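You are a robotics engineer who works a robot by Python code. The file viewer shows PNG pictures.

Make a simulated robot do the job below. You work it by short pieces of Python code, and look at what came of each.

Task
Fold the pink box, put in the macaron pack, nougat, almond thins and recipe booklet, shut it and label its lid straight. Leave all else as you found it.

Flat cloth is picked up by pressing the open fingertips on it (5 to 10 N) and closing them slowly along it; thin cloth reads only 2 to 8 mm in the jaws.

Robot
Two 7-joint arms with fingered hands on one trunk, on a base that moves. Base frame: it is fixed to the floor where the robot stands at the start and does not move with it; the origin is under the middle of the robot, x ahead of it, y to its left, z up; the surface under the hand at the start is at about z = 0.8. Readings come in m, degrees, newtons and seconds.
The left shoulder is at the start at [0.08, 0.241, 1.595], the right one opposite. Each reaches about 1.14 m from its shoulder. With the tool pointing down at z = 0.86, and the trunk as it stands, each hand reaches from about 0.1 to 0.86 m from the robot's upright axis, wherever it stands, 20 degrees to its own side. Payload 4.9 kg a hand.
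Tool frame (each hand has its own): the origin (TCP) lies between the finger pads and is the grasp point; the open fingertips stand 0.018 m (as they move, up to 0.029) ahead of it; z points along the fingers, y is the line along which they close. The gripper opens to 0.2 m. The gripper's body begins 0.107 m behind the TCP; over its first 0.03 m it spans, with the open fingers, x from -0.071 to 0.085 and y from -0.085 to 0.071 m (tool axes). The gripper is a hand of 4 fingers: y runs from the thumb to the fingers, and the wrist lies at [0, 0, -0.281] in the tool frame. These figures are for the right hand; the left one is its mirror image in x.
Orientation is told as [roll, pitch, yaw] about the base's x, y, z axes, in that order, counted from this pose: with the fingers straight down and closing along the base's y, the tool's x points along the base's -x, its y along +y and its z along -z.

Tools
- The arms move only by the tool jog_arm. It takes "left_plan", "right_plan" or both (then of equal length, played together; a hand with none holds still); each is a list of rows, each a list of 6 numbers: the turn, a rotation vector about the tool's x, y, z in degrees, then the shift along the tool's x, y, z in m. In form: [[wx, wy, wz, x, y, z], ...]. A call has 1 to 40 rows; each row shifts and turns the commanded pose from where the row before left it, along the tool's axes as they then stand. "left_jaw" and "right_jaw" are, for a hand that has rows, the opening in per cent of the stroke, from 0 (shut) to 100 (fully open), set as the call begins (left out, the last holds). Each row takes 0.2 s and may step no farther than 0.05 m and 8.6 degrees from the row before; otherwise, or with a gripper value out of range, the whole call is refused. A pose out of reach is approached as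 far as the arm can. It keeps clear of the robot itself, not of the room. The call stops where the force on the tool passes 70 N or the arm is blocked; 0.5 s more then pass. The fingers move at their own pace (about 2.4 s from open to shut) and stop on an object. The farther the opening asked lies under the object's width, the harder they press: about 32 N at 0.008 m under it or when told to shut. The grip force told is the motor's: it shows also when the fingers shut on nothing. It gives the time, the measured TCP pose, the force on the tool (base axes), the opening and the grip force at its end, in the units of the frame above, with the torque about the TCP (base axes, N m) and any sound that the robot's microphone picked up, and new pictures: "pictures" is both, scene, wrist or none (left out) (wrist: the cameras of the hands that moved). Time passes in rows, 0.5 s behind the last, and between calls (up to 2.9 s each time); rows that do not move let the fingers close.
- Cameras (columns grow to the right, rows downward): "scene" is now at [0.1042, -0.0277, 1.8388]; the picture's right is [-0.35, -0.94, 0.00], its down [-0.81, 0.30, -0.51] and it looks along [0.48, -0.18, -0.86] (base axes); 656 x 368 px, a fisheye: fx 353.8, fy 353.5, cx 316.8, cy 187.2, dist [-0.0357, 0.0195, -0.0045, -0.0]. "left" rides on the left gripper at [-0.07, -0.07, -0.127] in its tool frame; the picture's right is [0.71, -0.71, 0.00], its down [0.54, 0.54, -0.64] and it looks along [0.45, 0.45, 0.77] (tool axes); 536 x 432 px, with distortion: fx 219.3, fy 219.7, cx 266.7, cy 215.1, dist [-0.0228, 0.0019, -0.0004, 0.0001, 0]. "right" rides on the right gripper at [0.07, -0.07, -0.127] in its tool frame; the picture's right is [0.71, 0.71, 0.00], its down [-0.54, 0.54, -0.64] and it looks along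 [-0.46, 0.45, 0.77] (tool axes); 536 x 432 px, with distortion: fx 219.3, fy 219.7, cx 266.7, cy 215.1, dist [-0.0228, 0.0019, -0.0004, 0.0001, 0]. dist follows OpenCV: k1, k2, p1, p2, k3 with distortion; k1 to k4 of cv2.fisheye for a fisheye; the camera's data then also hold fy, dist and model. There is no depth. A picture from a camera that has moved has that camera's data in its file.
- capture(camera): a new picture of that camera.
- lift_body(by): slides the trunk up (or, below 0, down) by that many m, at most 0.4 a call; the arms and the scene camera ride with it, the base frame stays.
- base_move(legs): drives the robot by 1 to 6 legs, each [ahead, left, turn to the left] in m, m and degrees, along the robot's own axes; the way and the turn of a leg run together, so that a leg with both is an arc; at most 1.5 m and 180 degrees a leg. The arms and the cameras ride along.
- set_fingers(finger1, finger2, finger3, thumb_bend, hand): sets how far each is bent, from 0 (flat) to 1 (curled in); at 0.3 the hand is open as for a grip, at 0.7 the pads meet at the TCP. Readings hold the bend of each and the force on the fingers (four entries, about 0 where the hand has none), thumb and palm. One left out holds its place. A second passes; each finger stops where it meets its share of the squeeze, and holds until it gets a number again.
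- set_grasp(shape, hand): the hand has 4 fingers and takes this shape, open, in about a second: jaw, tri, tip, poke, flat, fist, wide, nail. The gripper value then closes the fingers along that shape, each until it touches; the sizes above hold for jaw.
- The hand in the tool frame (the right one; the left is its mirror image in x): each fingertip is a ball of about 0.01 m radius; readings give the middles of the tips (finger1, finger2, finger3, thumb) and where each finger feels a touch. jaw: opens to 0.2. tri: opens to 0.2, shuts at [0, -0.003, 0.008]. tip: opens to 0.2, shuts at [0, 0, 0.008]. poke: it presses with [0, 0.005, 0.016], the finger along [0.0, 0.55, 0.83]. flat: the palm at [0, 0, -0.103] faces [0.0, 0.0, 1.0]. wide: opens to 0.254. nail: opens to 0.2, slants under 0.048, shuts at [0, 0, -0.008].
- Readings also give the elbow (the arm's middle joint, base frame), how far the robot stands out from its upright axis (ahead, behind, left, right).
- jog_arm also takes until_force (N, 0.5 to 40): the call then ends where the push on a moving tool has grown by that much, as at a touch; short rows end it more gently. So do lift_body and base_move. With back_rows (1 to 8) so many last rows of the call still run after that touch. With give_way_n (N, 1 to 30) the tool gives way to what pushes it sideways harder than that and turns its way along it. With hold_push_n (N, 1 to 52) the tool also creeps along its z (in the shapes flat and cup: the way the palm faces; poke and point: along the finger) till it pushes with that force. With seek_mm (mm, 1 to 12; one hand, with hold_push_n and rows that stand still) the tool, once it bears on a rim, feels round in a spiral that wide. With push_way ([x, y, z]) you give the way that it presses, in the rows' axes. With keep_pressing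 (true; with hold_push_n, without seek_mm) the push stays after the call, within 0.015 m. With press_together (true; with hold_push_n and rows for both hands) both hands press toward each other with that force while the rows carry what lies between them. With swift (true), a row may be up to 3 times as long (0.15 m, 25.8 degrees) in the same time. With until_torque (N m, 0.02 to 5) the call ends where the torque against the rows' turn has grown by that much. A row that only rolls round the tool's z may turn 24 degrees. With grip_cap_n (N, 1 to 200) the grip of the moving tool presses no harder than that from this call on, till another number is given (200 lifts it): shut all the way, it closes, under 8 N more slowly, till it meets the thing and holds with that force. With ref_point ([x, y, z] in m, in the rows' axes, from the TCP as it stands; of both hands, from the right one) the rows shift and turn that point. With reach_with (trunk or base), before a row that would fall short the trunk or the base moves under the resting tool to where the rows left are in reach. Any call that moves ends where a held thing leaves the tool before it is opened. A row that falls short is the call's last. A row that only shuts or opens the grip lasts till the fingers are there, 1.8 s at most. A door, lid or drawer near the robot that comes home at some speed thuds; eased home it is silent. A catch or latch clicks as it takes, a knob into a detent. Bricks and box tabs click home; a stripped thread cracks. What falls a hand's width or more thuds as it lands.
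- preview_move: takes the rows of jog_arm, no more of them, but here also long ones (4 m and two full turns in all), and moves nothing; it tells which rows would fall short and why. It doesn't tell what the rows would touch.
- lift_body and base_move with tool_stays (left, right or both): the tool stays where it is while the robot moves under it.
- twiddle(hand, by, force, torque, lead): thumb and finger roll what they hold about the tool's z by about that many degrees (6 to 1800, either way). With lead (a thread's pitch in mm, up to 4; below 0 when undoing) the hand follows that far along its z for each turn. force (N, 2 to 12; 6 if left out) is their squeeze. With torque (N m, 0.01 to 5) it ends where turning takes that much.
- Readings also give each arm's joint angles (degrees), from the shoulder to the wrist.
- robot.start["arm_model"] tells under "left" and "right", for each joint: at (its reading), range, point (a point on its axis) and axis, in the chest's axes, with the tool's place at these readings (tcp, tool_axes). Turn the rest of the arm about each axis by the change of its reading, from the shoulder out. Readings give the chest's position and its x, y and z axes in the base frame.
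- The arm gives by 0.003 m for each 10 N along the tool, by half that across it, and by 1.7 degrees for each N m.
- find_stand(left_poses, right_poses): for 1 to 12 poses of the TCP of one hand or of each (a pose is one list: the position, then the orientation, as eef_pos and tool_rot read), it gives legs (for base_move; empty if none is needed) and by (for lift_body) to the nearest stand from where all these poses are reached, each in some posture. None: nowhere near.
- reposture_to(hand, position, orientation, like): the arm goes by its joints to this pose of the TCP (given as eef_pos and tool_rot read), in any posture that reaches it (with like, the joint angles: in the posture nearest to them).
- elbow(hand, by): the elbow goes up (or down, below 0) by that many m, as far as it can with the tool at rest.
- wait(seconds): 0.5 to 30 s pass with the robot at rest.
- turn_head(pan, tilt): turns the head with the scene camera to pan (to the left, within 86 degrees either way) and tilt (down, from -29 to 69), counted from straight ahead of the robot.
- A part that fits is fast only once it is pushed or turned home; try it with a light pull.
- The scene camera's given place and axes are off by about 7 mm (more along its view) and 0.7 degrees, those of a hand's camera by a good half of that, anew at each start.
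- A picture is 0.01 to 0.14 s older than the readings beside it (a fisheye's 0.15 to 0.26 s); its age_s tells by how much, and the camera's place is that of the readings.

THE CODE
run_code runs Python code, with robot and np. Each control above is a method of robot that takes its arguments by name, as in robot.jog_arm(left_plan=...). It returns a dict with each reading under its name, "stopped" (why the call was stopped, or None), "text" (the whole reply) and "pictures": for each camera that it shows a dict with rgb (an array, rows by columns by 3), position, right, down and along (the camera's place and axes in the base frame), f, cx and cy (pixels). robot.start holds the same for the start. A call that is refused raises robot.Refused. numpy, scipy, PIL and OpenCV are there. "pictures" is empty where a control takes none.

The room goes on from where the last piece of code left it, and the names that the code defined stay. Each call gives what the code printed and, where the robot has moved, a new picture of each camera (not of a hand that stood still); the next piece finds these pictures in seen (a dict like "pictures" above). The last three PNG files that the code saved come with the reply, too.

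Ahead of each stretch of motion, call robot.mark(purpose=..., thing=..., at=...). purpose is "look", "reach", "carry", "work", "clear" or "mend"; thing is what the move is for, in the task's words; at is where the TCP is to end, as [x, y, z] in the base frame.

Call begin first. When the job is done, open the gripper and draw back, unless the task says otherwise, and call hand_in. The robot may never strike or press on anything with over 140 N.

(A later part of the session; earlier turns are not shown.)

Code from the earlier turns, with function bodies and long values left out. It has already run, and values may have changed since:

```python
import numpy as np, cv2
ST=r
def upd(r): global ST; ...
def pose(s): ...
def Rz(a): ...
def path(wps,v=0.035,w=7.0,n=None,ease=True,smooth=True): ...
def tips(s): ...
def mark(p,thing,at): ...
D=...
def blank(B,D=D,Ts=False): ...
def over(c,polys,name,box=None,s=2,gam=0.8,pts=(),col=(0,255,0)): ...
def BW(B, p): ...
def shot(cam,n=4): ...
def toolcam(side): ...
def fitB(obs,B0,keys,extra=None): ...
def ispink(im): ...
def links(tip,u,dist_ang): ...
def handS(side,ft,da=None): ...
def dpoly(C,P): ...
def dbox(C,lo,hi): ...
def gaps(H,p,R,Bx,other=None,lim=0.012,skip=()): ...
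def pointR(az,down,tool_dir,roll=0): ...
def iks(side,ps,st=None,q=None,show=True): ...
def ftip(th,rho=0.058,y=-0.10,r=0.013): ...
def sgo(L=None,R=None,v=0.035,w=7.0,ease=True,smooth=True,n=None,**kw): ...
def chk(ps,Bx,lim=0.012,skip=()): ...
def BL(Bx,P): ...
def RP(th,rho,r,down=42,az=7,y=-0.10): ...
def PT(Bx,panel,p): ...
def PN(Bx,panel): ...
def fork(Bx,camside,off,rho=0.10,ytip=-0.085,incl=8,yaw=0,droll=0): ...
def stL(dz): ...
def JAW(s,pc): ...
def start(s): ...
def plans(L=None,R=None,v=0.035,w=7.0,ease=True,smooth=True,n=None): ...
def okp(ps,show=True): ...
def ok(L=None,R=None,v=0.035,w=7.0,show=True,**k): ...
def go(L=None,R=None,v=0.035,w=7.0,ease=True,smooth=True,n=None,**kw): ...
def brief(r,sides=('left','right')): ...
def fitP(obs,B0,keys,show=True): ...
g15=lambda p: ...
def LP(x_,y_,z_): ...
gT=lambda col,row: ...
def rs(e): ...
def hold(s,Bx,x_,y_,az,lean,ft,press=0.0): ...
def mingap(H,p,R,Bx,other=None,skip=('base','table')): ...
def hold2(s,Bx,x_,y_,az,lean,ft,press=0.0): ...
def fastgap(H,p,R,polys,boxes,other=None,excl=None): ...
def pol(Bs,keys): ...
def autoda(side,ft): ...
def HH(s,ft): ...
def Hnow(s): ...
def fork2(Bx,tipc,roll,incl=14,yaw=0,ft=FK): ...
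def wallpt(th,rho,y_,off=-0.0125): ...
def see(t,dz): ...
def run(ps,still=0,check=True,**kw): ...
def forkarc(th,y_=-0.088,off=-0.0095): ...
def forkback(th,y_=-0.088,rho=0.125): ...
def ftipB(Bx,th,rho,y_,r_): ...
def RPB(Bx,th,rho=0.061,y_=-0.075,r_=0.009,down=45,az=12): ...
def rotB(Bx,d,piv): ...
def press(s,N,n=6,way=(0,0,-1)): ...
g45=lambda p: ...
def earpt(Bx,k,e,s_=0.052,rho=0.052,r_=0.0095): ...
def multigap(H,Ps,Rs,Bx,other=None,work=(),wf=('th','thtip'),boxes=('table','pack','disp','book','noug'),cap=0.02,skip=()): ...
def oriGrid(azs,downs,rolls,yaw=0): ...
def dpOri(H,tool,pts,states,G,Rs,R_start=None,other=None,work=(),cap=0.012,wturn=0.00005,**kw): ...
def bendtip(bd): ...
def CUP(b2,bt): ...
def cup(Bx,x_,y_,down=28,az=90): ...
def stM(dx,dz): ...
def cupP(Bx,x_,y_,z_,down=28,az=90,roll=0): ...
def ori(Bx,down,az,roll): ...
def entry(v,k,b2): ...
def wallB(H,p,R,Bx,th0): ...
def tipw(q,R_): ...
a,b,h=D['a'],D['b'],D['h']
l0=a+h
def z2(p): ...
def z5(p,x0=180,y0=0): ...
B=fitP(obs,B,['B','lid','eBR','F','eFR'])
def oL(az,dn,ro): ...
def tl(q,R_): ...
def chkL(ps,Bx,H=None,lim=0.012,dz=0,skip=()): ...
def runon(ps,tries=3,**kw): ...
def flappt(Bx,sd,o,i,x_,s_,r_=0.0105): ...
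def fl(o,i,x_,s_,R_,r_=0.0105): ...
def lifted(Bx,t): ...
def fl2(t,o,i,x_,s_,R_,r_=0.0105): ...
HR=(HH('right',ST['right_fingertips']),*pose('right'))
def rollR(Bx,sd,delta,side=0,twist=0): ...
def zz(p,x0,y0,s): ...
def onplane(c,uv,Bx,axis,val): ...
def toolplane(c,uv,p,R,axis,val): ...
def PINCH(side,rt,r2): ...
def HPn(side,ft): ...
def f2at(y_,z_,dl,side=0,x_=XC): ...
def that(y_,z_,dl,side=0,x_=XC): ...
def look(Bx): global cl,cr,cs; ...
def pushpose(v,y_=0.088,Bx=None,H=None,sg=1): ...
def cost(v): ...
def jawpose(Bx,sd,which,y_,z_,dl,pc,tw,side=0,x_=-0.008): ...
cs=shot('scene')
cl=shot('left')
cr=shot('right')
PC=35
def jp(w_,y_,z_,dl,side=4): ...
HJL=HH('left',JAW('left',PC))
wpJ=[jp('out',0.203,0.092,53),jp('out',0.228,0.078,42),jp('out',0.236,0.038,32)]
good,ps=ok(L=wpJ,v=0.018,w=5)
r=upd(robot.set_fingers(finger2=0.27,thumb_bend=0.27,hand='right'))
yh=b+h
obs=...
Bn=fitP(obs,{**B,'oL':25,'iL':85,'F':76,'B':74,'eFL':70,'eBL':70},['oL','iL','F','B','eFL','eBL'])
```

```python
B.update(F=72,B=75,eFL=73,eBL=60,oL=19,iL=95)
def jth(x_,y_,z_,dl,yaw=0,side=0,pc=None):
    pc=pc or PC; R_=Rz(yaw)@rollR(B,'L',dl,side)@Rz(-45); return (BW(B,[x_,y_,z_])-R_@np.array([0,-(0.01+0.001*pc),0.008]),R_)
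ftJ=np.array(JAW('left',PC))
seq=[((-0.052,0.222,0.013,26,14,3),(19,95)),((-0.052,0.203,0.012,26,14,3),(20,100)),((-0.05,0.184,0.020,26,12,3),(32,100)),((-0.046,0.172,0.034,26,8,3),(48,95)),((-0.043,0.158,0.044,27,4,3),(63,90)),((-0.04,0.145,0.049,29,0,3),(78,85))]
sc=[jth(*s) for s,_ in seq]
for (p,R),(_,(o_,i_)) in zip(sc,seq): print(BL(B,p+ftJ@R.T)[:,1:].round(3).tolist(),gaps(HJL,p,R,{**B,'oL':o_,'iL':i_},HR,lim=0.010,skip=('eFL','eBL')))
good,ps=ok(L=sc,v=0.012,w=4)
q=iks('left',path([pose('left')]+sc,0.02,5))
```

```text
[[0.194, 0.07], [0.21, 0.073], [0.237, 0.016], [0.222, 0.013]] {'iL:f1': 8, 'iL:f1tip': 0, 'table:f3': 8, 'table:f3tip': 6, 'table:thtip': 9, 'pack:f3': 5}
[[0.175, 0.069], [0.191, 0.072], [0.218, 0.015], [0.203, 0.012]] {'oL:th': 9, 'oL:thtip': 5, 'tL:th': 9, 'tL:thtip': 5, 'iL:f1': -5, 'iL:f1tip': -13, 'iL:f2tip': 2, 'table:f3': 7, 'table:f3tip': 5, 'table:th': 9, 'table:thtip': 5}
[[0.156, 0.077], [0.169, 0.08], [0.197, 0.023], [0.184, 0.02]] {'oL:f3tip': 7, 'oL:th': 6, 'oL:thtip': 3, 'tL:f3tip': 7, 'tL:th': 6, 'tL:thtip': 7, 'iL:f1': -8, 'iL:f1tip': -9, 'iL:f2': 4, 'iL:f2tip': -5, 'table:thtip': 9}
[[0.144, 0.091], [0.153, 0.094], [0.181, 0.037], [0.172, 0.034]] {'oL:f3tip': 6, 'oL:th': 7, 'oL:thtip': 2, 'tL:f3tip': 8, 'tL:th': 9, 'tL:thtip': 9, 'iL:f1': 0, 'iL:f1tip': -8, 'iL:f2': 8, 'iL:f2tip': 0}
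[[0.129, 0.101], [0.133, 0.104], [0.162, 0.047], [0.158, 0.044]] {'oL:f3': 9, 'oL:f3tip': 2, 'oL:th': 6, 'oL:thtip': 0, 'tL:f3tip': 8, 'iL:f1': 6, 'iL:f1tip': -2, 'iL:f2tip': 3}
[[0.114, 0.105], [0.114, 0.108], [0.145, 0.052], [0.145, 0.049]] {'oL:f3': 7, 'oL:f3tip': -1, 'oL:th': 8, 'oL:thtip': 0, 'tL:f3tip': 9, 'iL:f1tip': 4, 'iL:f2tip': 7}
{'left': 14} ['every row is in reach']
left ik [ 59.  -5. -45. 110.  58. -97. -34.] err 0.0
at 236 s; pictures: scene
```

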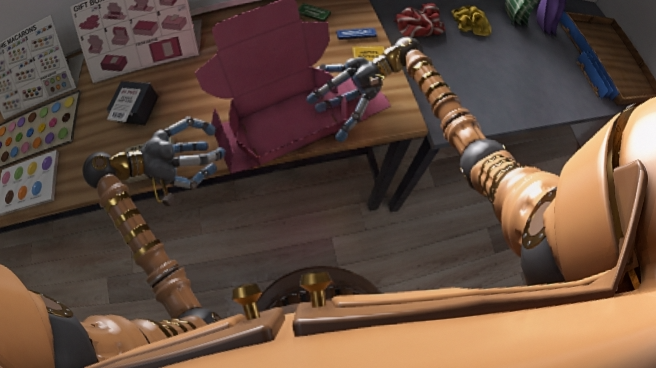

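```python
good,ps=ok(L=sc[:5],v=0.011,w=4)
mark('work','left side wall of the pink box',sc[4][0])
r=runon(ps); print(ST['left_fingertips']); print(BL(B,tips('left')).round(4)); brief(r,('right',))
Bx={**B,'oL':63,'iL':90,'eFL':82,'eBL':82}
look(Bx); over(cs,blank(Bx),'a.png',box=(130,0,390,200),s=4.6,gam=0.6)
```

```text
{'left': 13} ['every row is in reach']
  err left [ 0.4  1.2 -1.4] 0.5
t 239.1 stopped: None
  left [ 0.0426 -0.0258  0.0802] F(table) [-1.5  0.5 -0.5] w 0.0708 ff [0.5, 0.0, 0.0, 0.0, 1.4, 0.0] q [64, -9, -44, 111, 57, -99, -36]
    left_touch : [[-0.0436, -0.0063, 0.0196], None, None, [-0.0047, -0.0394, 0.0135]]
    right_touch : [None, [0.0028, 0.0931, -0.0242], [-0.053, 0.0008, -0.0445], None]
[[-0.0452, -0.0003, 0.008], [-0.0007, 0.0445, 0.008], [0.0445, -0.0005, 0.0086], [0.0002, -0.0446, 0.0075]]
[[-0.0435  0.1299  0.0991]
 [ 0.0194  0.1341  0.1023]
 [ 0.0202  0.1631  0.0455]
 [-0.0421  0.1598  0.0432]]
t 239.1 stopped: None
  right [ 0.1203 -0.2673  0.0393] F(table) [ 3.  -2.2 14.6] w 0.1193 ff [0.0, 2.3, 14.7, 0.1, 0.1, 0.0] q [44, 33, -57, 60, 97, -97, -12]
    left_touch : [[-0.0436, -0.0063, 0.0196], None, None, [-0.0047, -0.0394, 0.0135]]
    right_touch : [None, [0.0028, 0.0931, -0.0242], [-0.053, 0.0008, -0.0445], None]
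at 239 s; pictures: scene, left, c.png, b.png, a.png
```

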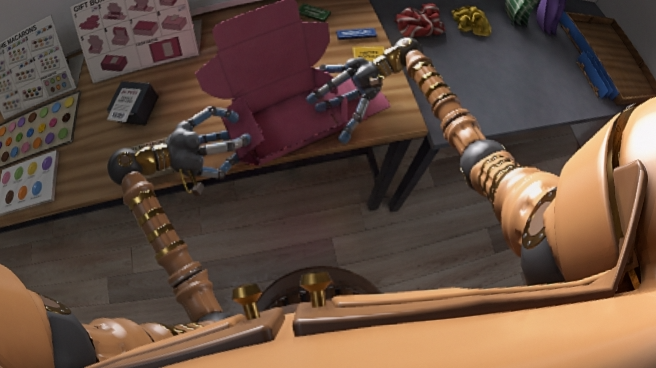

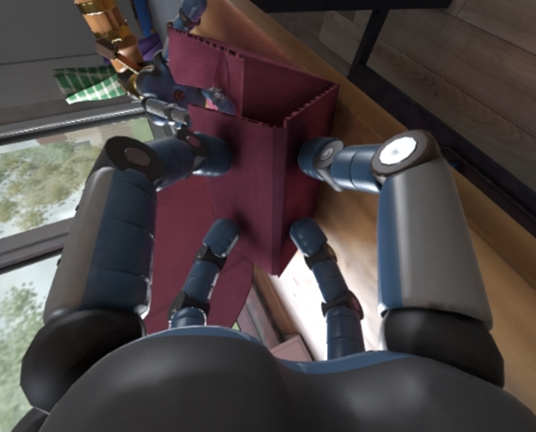

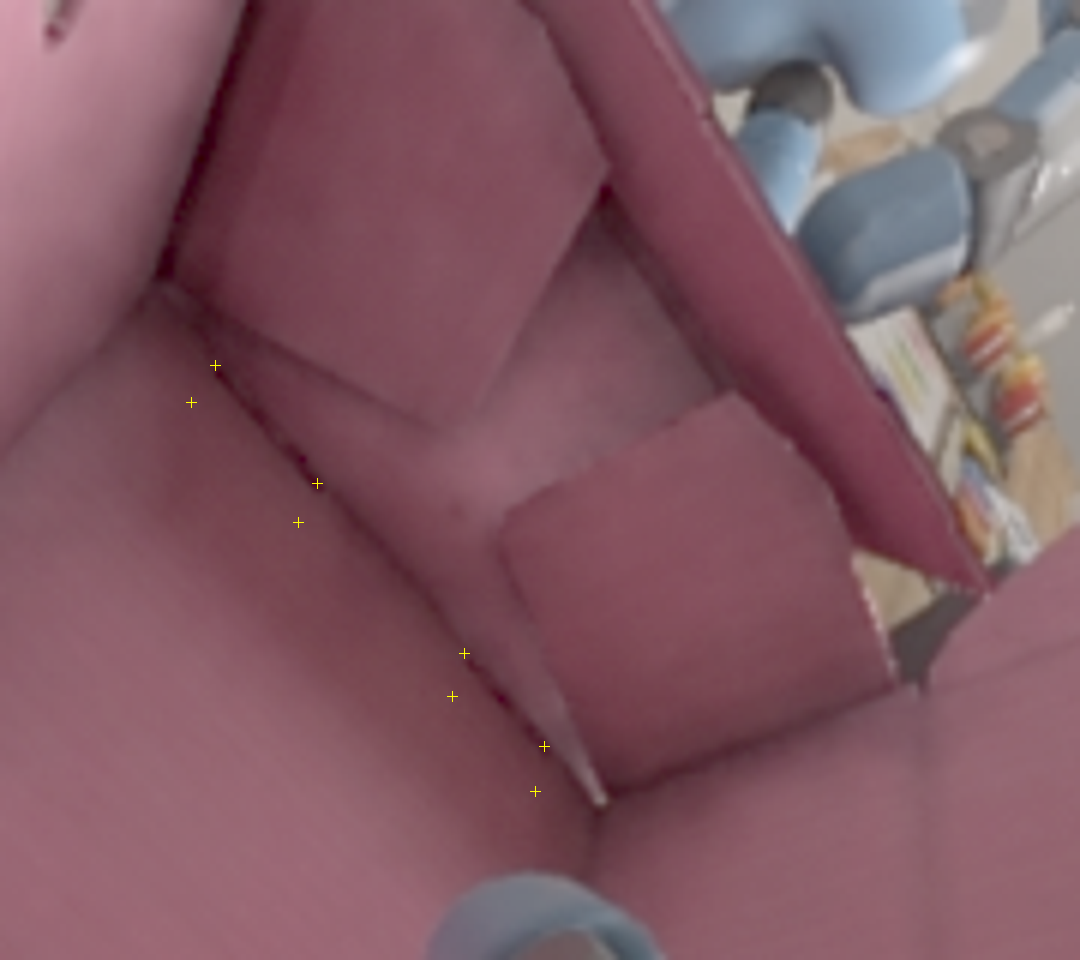

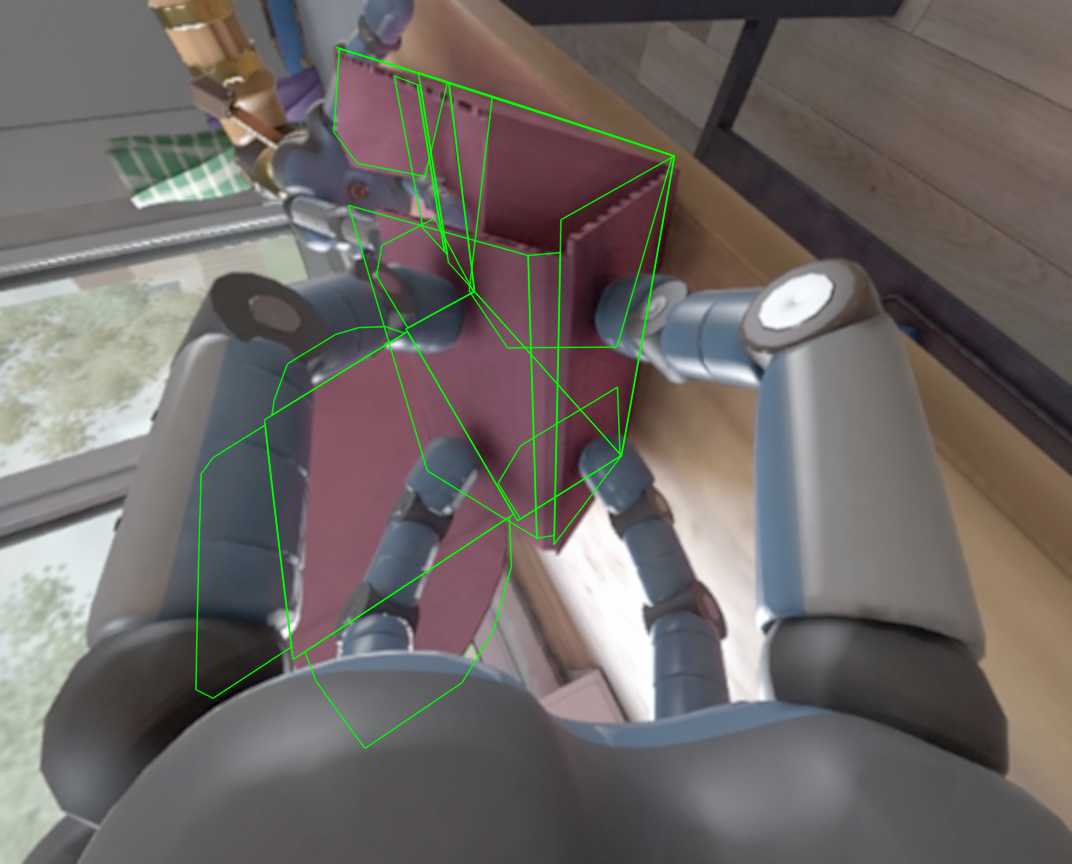

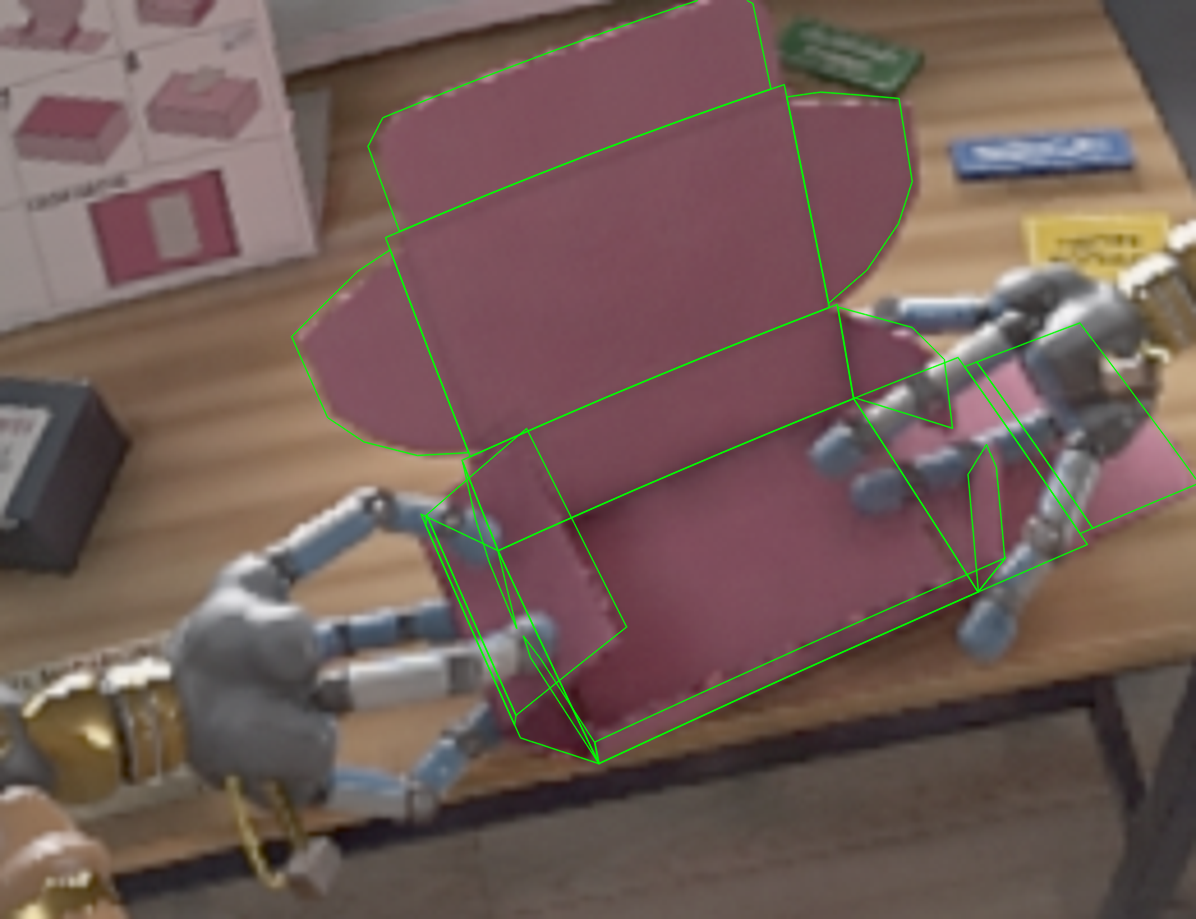

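```python
mark('work','front and back walls of the pink box',pose('right')[0])
for f2_,th_ in ((0.5,0.37),(0.53,0.395)):
    r=upd(robot.set_fingers(finger2=f2_,thumb_bend=th_,hand='right')); brief(r,('right',)); print(ST['right_fingertips'],ST['right_bend']); print(BL(B,tips('right')).round(4))
Bx={**B,'oL':61,'iL':90,'eFL':88,'eBL':88,'F':88,'B':88}
look(Bx); over(cs,blank(Bx),'a.png',box=(130,0,390,200),s=4.6,gam=0.6)
```

```text
t 240.4 stopped: None
  right [ 0.12   -0.2672  0.0392] F(table) [ 3.2 -2.8 14.5] w 0.083 ff [0.0, 2.9, 14.9, 0.1, 3.7, 0.0] q [44, 33, -57, 60, 97, -97, -12]
    left_touch : [[-0.0445, -0.0052, 0.0196], None, None, [-0.0049, -0.0393, 0.0132]]
    right_touch : [None, [0.003, 0.0931, -0.0242], [-0.0527, 0.0004, -0.0445], [-0.0004, -0.0778, 0.0067]]
[[0.0327, 0.0053, 0.0187], [0.0, 0.104, 0.0081], [-0.0111, 0.0022, 0.0127], [0.0006, -0.0861, 0.0067]] [0.57, 0.32, 0.67, 0.42]
[[ 0.0077 -0.0709  0.06  ]
 [ 0.1062 -0.0923  0.0326]
 [ 0.0044 -0.0909  0.0206]
 [-0.0839 -0.0921  0.0336]]
t 241.5 stopped: None
  right [ 0.1203 -0.2676  0.0388] F(table) [ 4.  -2.8 14.7] w 0.0855 ff [0.0, 2.7, 11.3, 0.0, 2.6, 0.1] q [43, 33, -57, 60, 98, -97, -12]
    left_touch : [None, None, None, [-0.004, -0.0397, 0.0119]]
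    right_touch : [None, [0.0029, 0.0911, -0.0239], [-0.0511, -0.0002, -0.0451], [-0.0005, -0.0805, -0.0196]]
[[0.0327, 0.0053, 0.0187], [0.0012, 0.0989, 0.0102], [-0.0144, 0.0009, 0.0137], [-0.0009, -0.0884, 0.0069]] [0.57, 0.34, 0.64, 0.41]
[[ 0.0077 -0.0715  0.0598]
 [ 0.1012 -0.0898  0.0324]
 [ 0.0032 -0.0913  0.0168]
 [-0.0861 -0.0932  0.0319]]
at 242 s; pictures: scene, right, c.png, b.png, a.png
```

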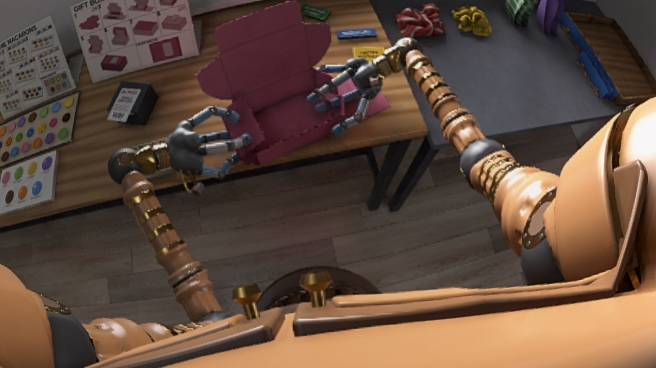

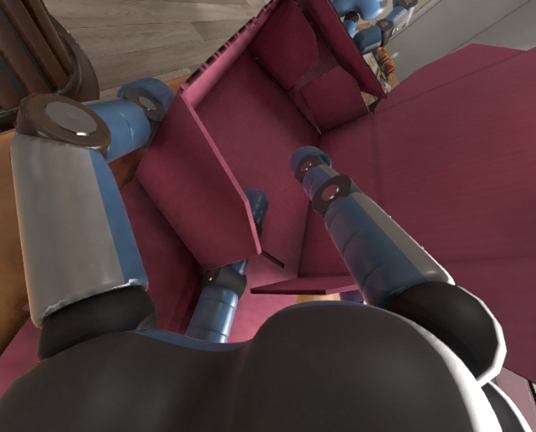

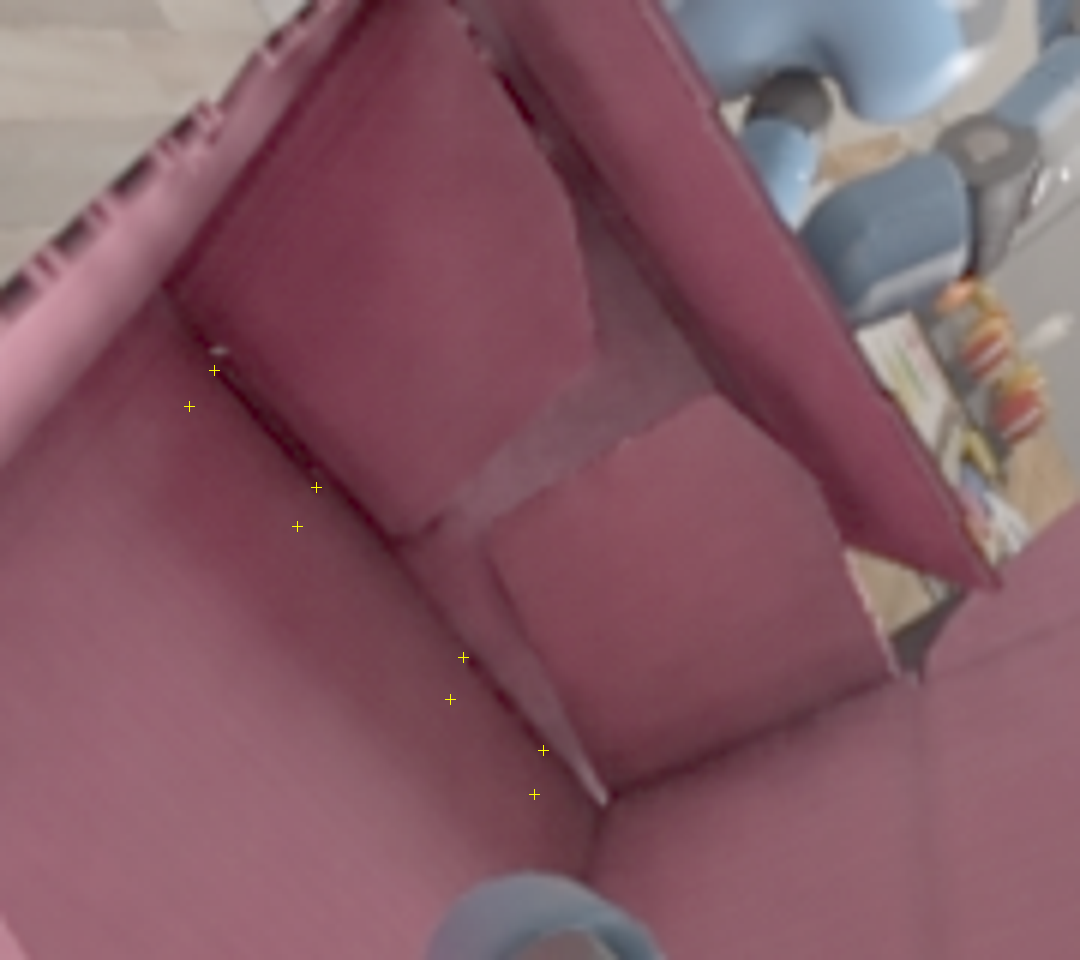

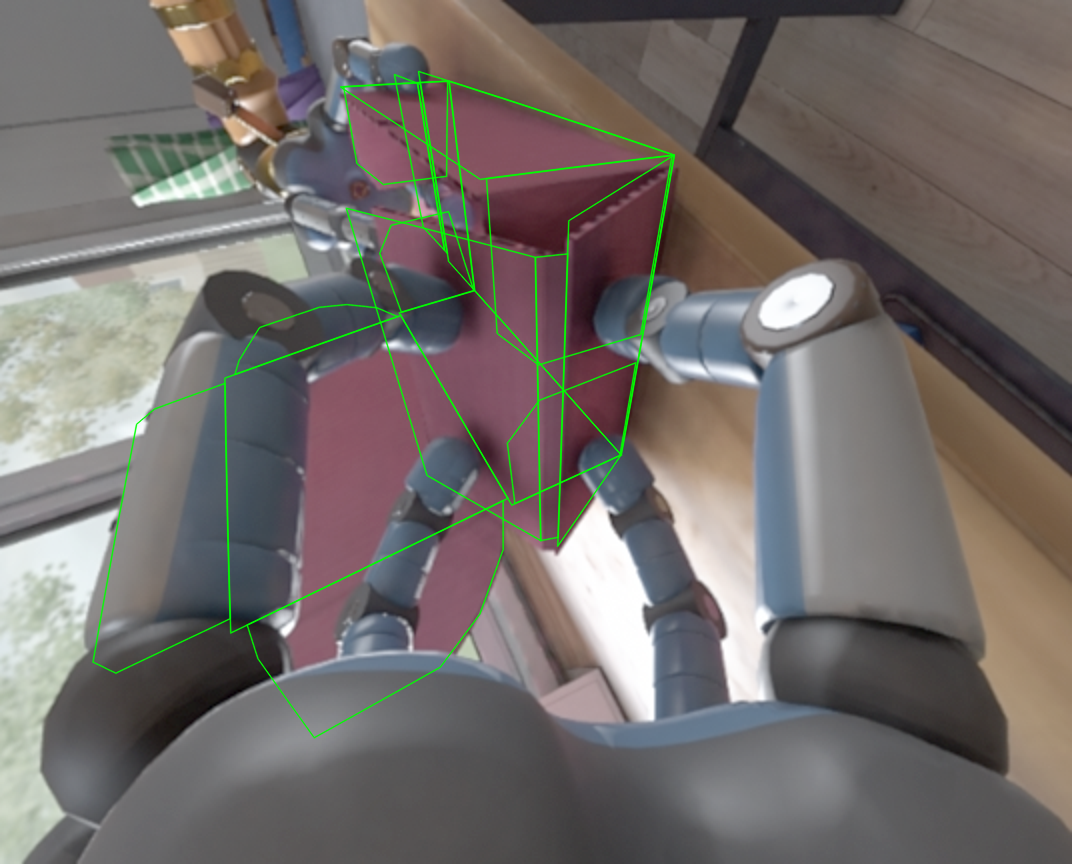

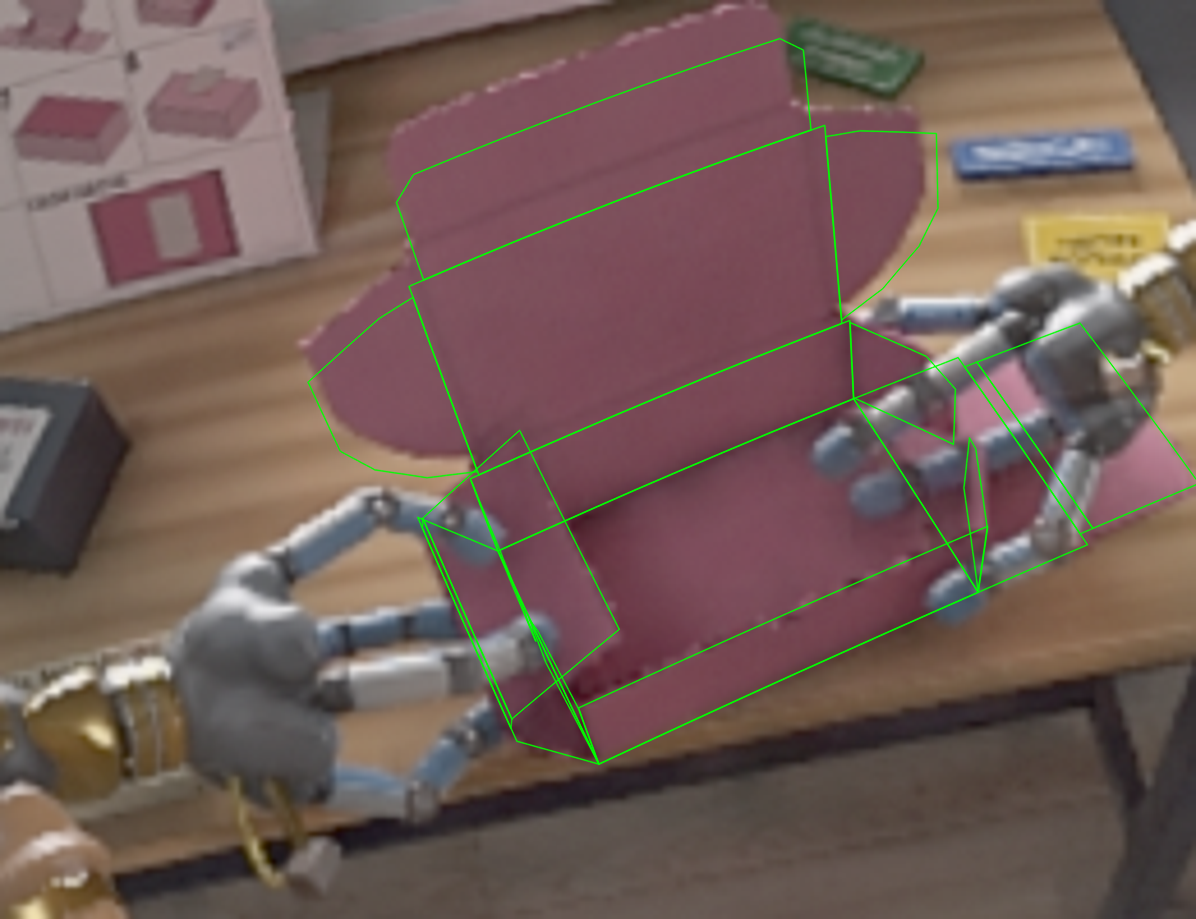

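```python
r=upd(robot.set_fingers(finger2=0.58,thumb_bend=0.42,hand='right')); brief(r,('right',)); print(ST['right_fingertips'],ST['right_bend']); print(BL(B,tips('right')).round(4))
r=press('right',26,n=5); print(ST['right_fingertips'],ST['right_bend']); print(BL(B,tips('right')).round(4))
Bx={**B,'oL':61,'iL':90,'eFL':88,'eBL':88,'F':88,'B':88}
look(Bx); over(cs,blank(Bx),'a.png',box=(130,0,390,200),s=4.6,gam=0.6)
```

```text
t 242.4 stopped: None
  right [ 0.1162 -0.2662  0.0387] F(table) [-1.4 -4.  13.8] w 0.0763 ff [0.0, 3.8, 22.8, 0.1, 25.2, 0.0] q [44, 33, -57, 60, 98, -97, -13]
    left_touch : [None, None, None, [-0.0043, -0.041, 0.0146]]
    right_touch : [None, [-0.0001, 0.0878, 0.0105], [-0.0475, -0.0007, -0.0452], [0.0001, -0.0731, 0.0077]]
[[0.0327, 0.0053, 0.0187], [0.0004, 0.0941, 0.0095], [-0.0114, 0.0047, 0.0129], [-0.0007, -0.0791, 0.0086]] [0.57, 0.36, 0.66, 0.43]
[[ 0.0038 -0.069   0.0597]
 [ 0.0928 -0.0878  0.0323]
 [ 0.0035 -0.0887  0.0198]
 [-0.0804 -0.0896  0.031 ]]
t 243.6 stopped: None
  right [ 0.118  -0.2654  0.0378] F(table) [-5.9 -2.1 23.5] w 0.0762 ff [0.0, 3.5, 27.0, 0.1, 25.5, 0.0] q [43, 33, -57, 60, 97, -97, -12]
    left_touch : [None, None, None, [-0.005, -0.0395, 0.0129]]
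    right_still pressing with : 26
    right_touch : [None, [0.0015, 0.0873, 0.0101], [-0.0485, 0.0003, -0.0454], [0.0003, -0.0737, 0.0078]]
[[0.0327, 0.0053, 0.0187], [0.001, 0.0949, 0.0097], [-0.0105, 0.0051, 0.0122], [-0.0007, -0.0791, 0.0086]] [0.57, 0.36, 0.67, 0.43]
[[ 0.0058 -0.0686  0.0586]
 [ 0.0955 -0.0867  0.0313]
 [ 0.0056 -0.0888  0.0199]
 [-0.0785 -0.0897  0.0306]]
at 244 s; pictures: scene, right, c.png, b.png, a.png
```

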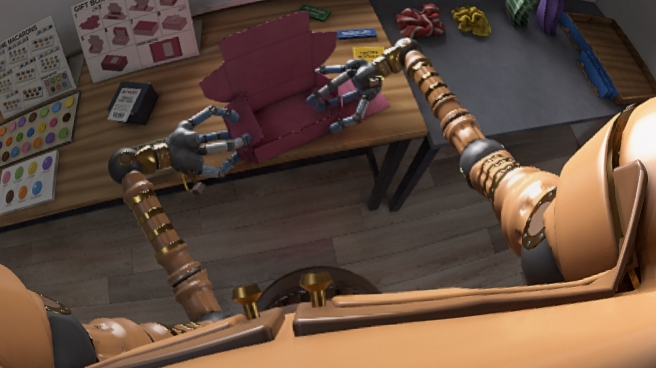

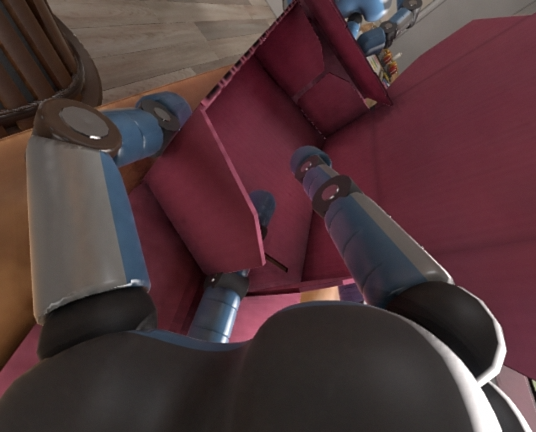

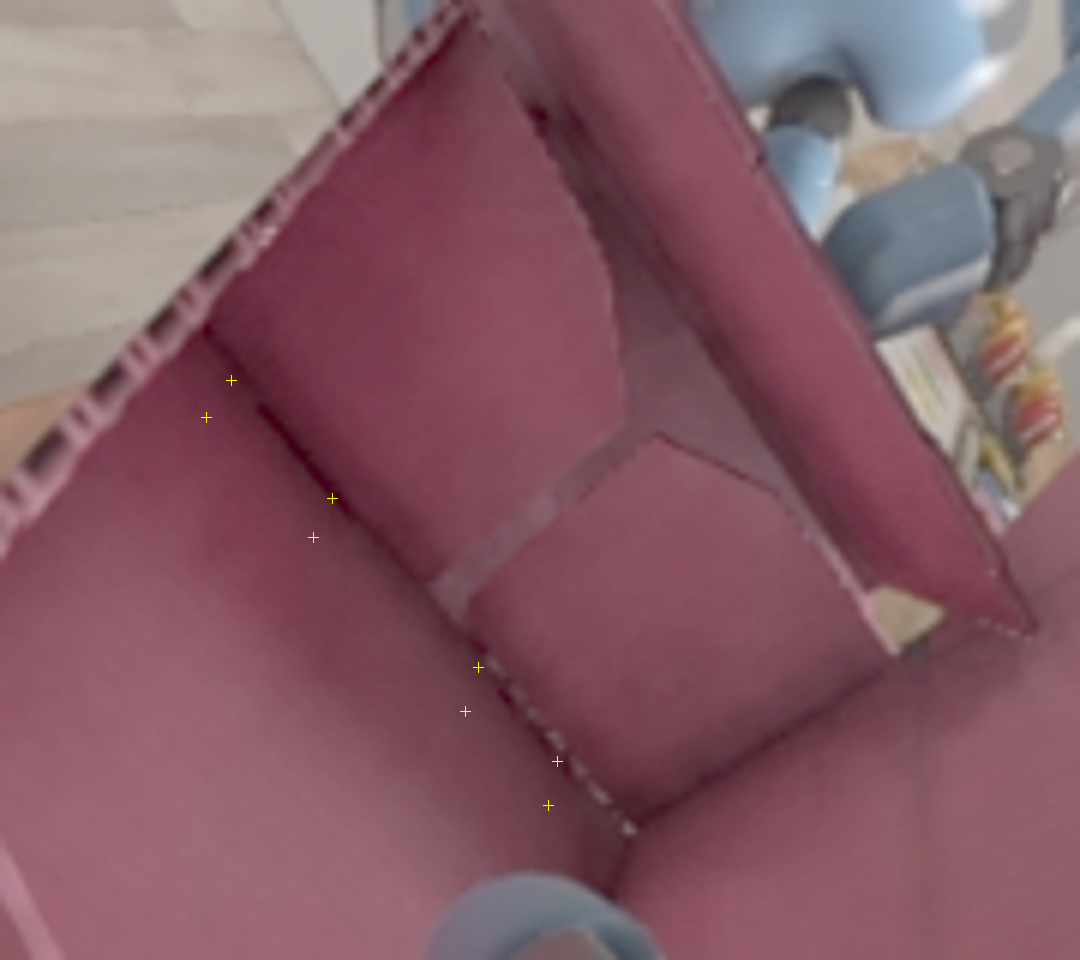

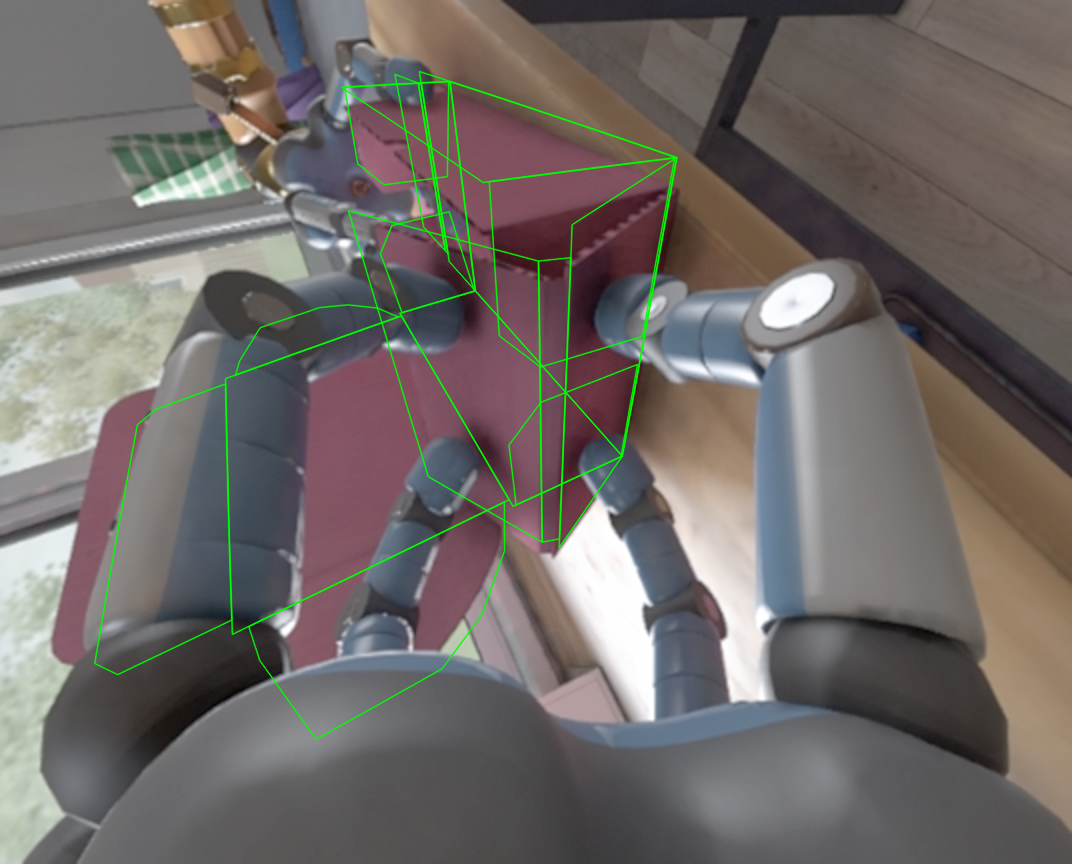

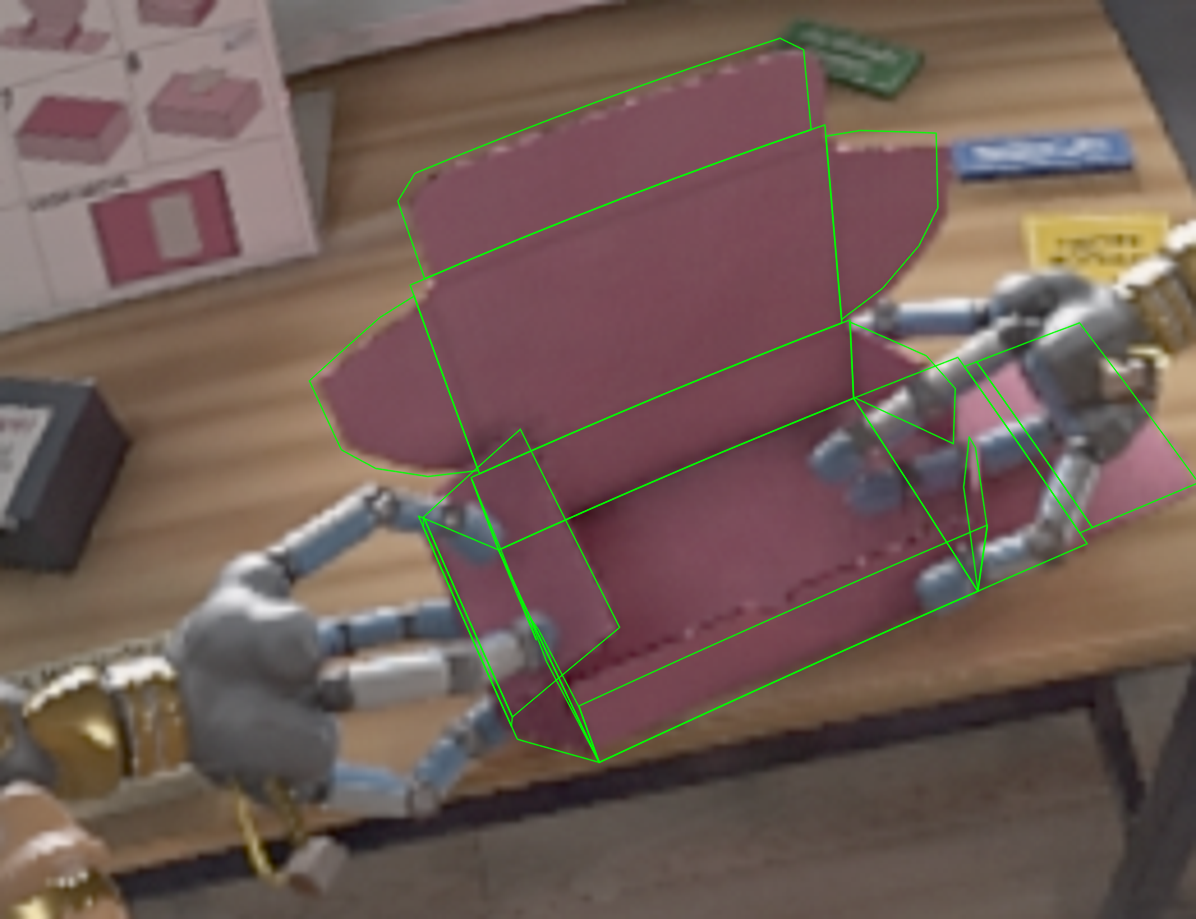

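```python
B.update(F=93,B=89,oL=61,iL=92,eFL=90,eBL=90)
cs=shot('scene'); cl=shot('left'); cr=shot('right')
over(cs,blank(B),'s.png',box=(100,40,560,368),s=2.6)
over(cl,blank(B),'l.png',s=2)
over(cr,blank(B),'r.png',s=2)
print(PC, BL(B,tips('left')).round(4), BL(B,tips('right')).round(4))
```

```text
35 [[-0.0429  0.1295  0.0984]
 [ 0.0195  0.1336  0.1011]
 [ 0.0203  0.1625  0.0442]
 [-0.0429  0.1585  0.042 ]] [[ 0.0058 -0.0686  0.0586]
 [ 0.0955 -0.0867  0.0313]
 [ 0.0056 -0.0888  0.0199]
 [-0.0785 -0.0897  0.0306]]
at 244 s; pictures: s.png, l.png, r.png
```

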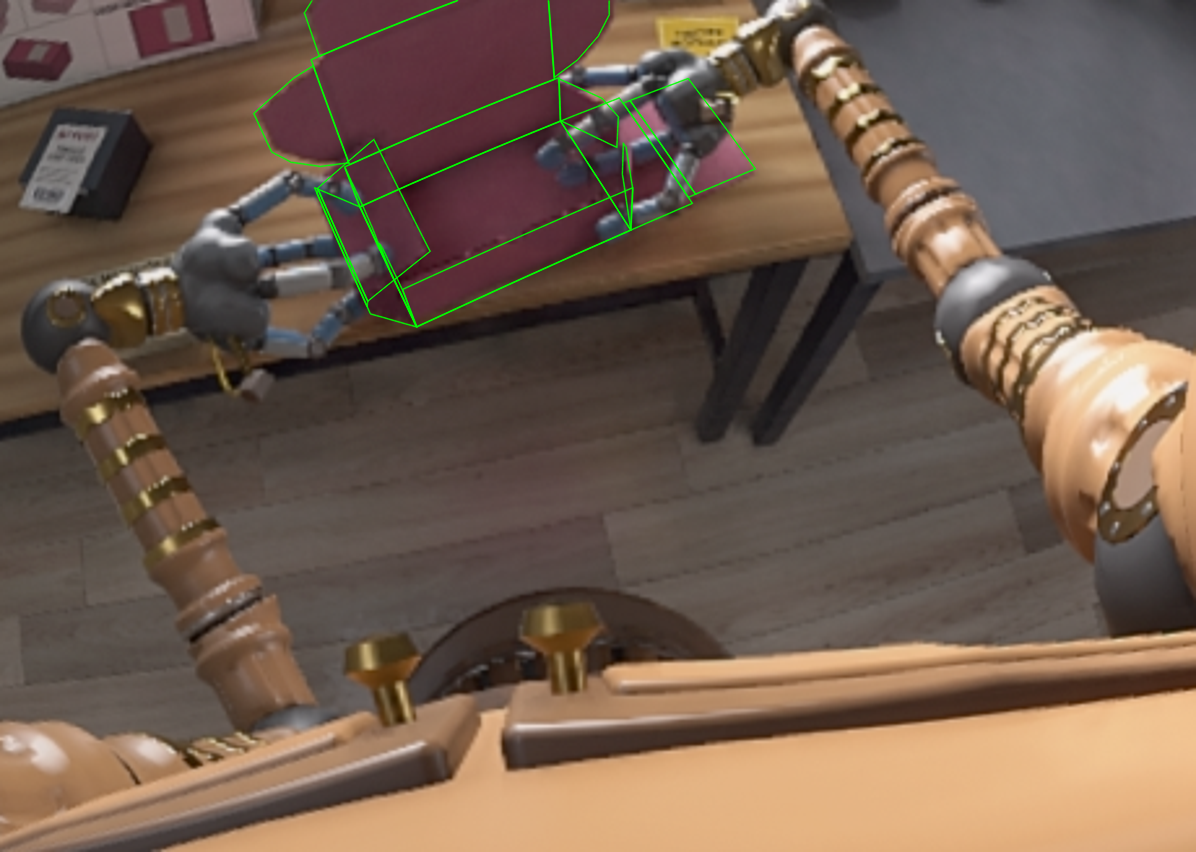

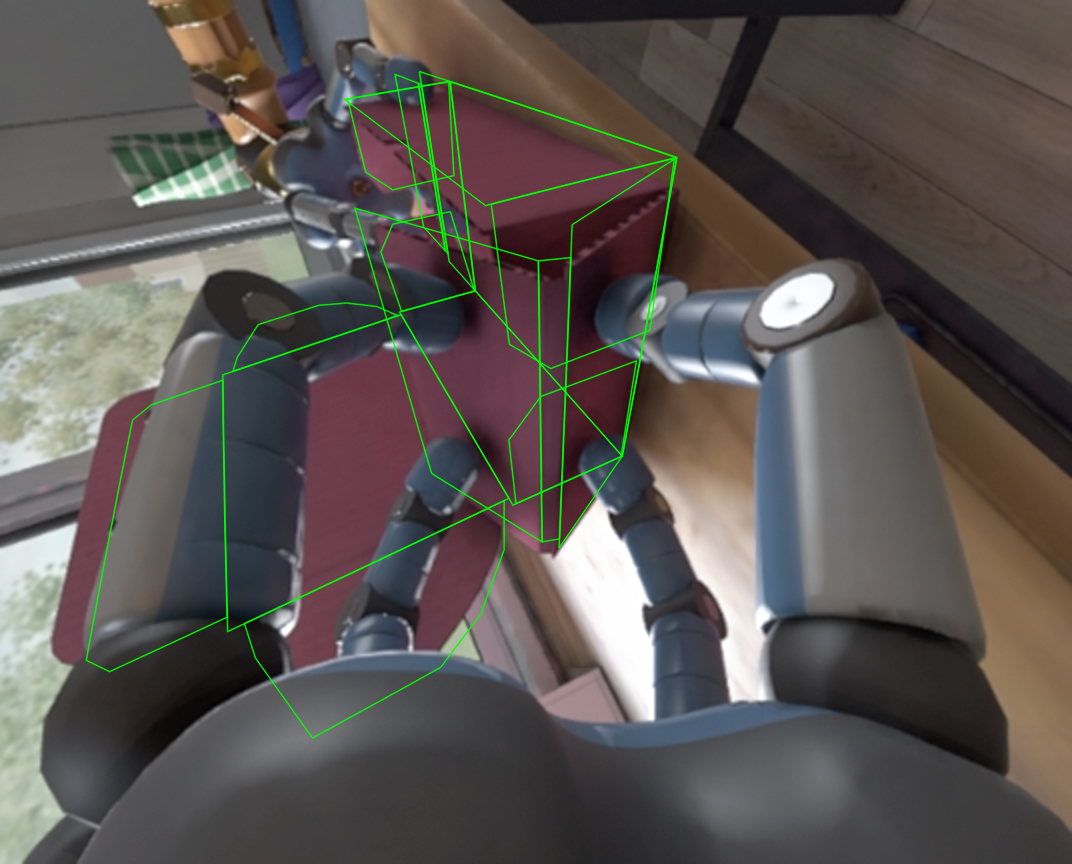

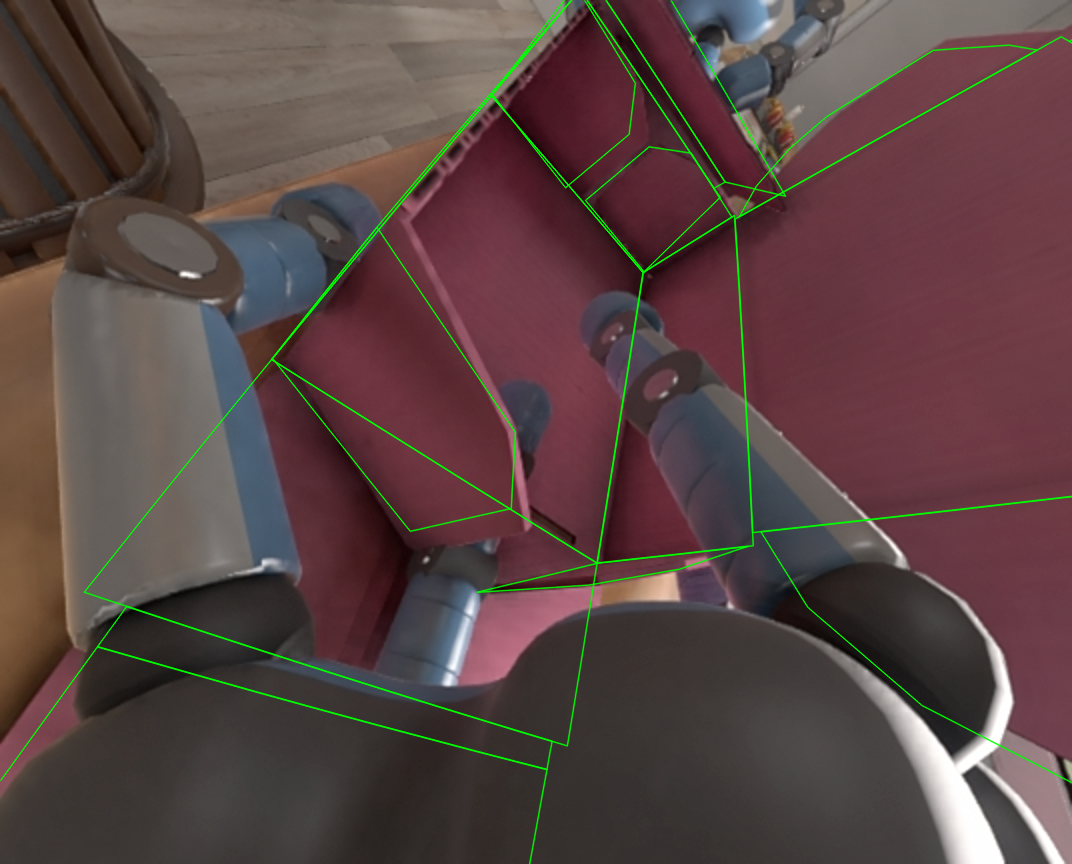

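```python
obs=[(cl,'base',(-a,b),zz((678,192),0,0,2)),(cr,'base',(a,b),zz((645,273),0,0,2)),(cr,'base',(-a,-b),zz((273,360),0,0,2))]
B1=fitP(obs,B,['x','y','yaw'])
print(BL(B1,tips('left')).round(4), BL(B1,tips('right')).round(4))
over(cl,blank(B1),'l.png',s=2); over(cr,blank(B1),'r.png',s=2)
wp=[jp('out',0.147,0.049,32),jp('out',0.137,0.051,45),jp('out',0.1365,0.051,66),jp('out',0.136,0.048,84),jp('out',0.136,0.036,88)]
good,ps=ok(L=wp,v=0.012,w=6)
HR=(Hnow('right'),*pose('right'))
HJ=HH('left',JAW('left',PC))
chkL(ps,B1,H=HJ,skip=('oL','tL','iL','eFL','eBL'))
iks('left',ps['left'])
```

```text
res [-2.7 -1.7  2.2  5.9  0.9 -1.4] {'x': 0.0985, 'y': -0.1724, 'yaw': 12.3413}
[[-0.0534  0.1296  0.0984]
 [ 0.0088  0.1362  0.1011]
 [ 0.0085  0.165   0.0442]
 [-0.0546  0.1586  0.042 ]] [[ 0.0032 -0.0664  0.0586]
 [ 0.0935 -0.081   0.0313]
 [ 0.0038 -0.0866  0.0199]
 [-0.0802 -0.0909  0.0306]]
{'left': 13} ['every row is in reach']
8 {'F:f1': 9}
9 {'F:f1': 9}
10 {'F:f1': 7}
11 {'F:f1': 2}
12 {'F:f1': -1}
left ik [  33.   21.  -66.  108.   19. -112.   10.] err 0.0002
at 244 s; pictures: scene, l.png, r.png
```

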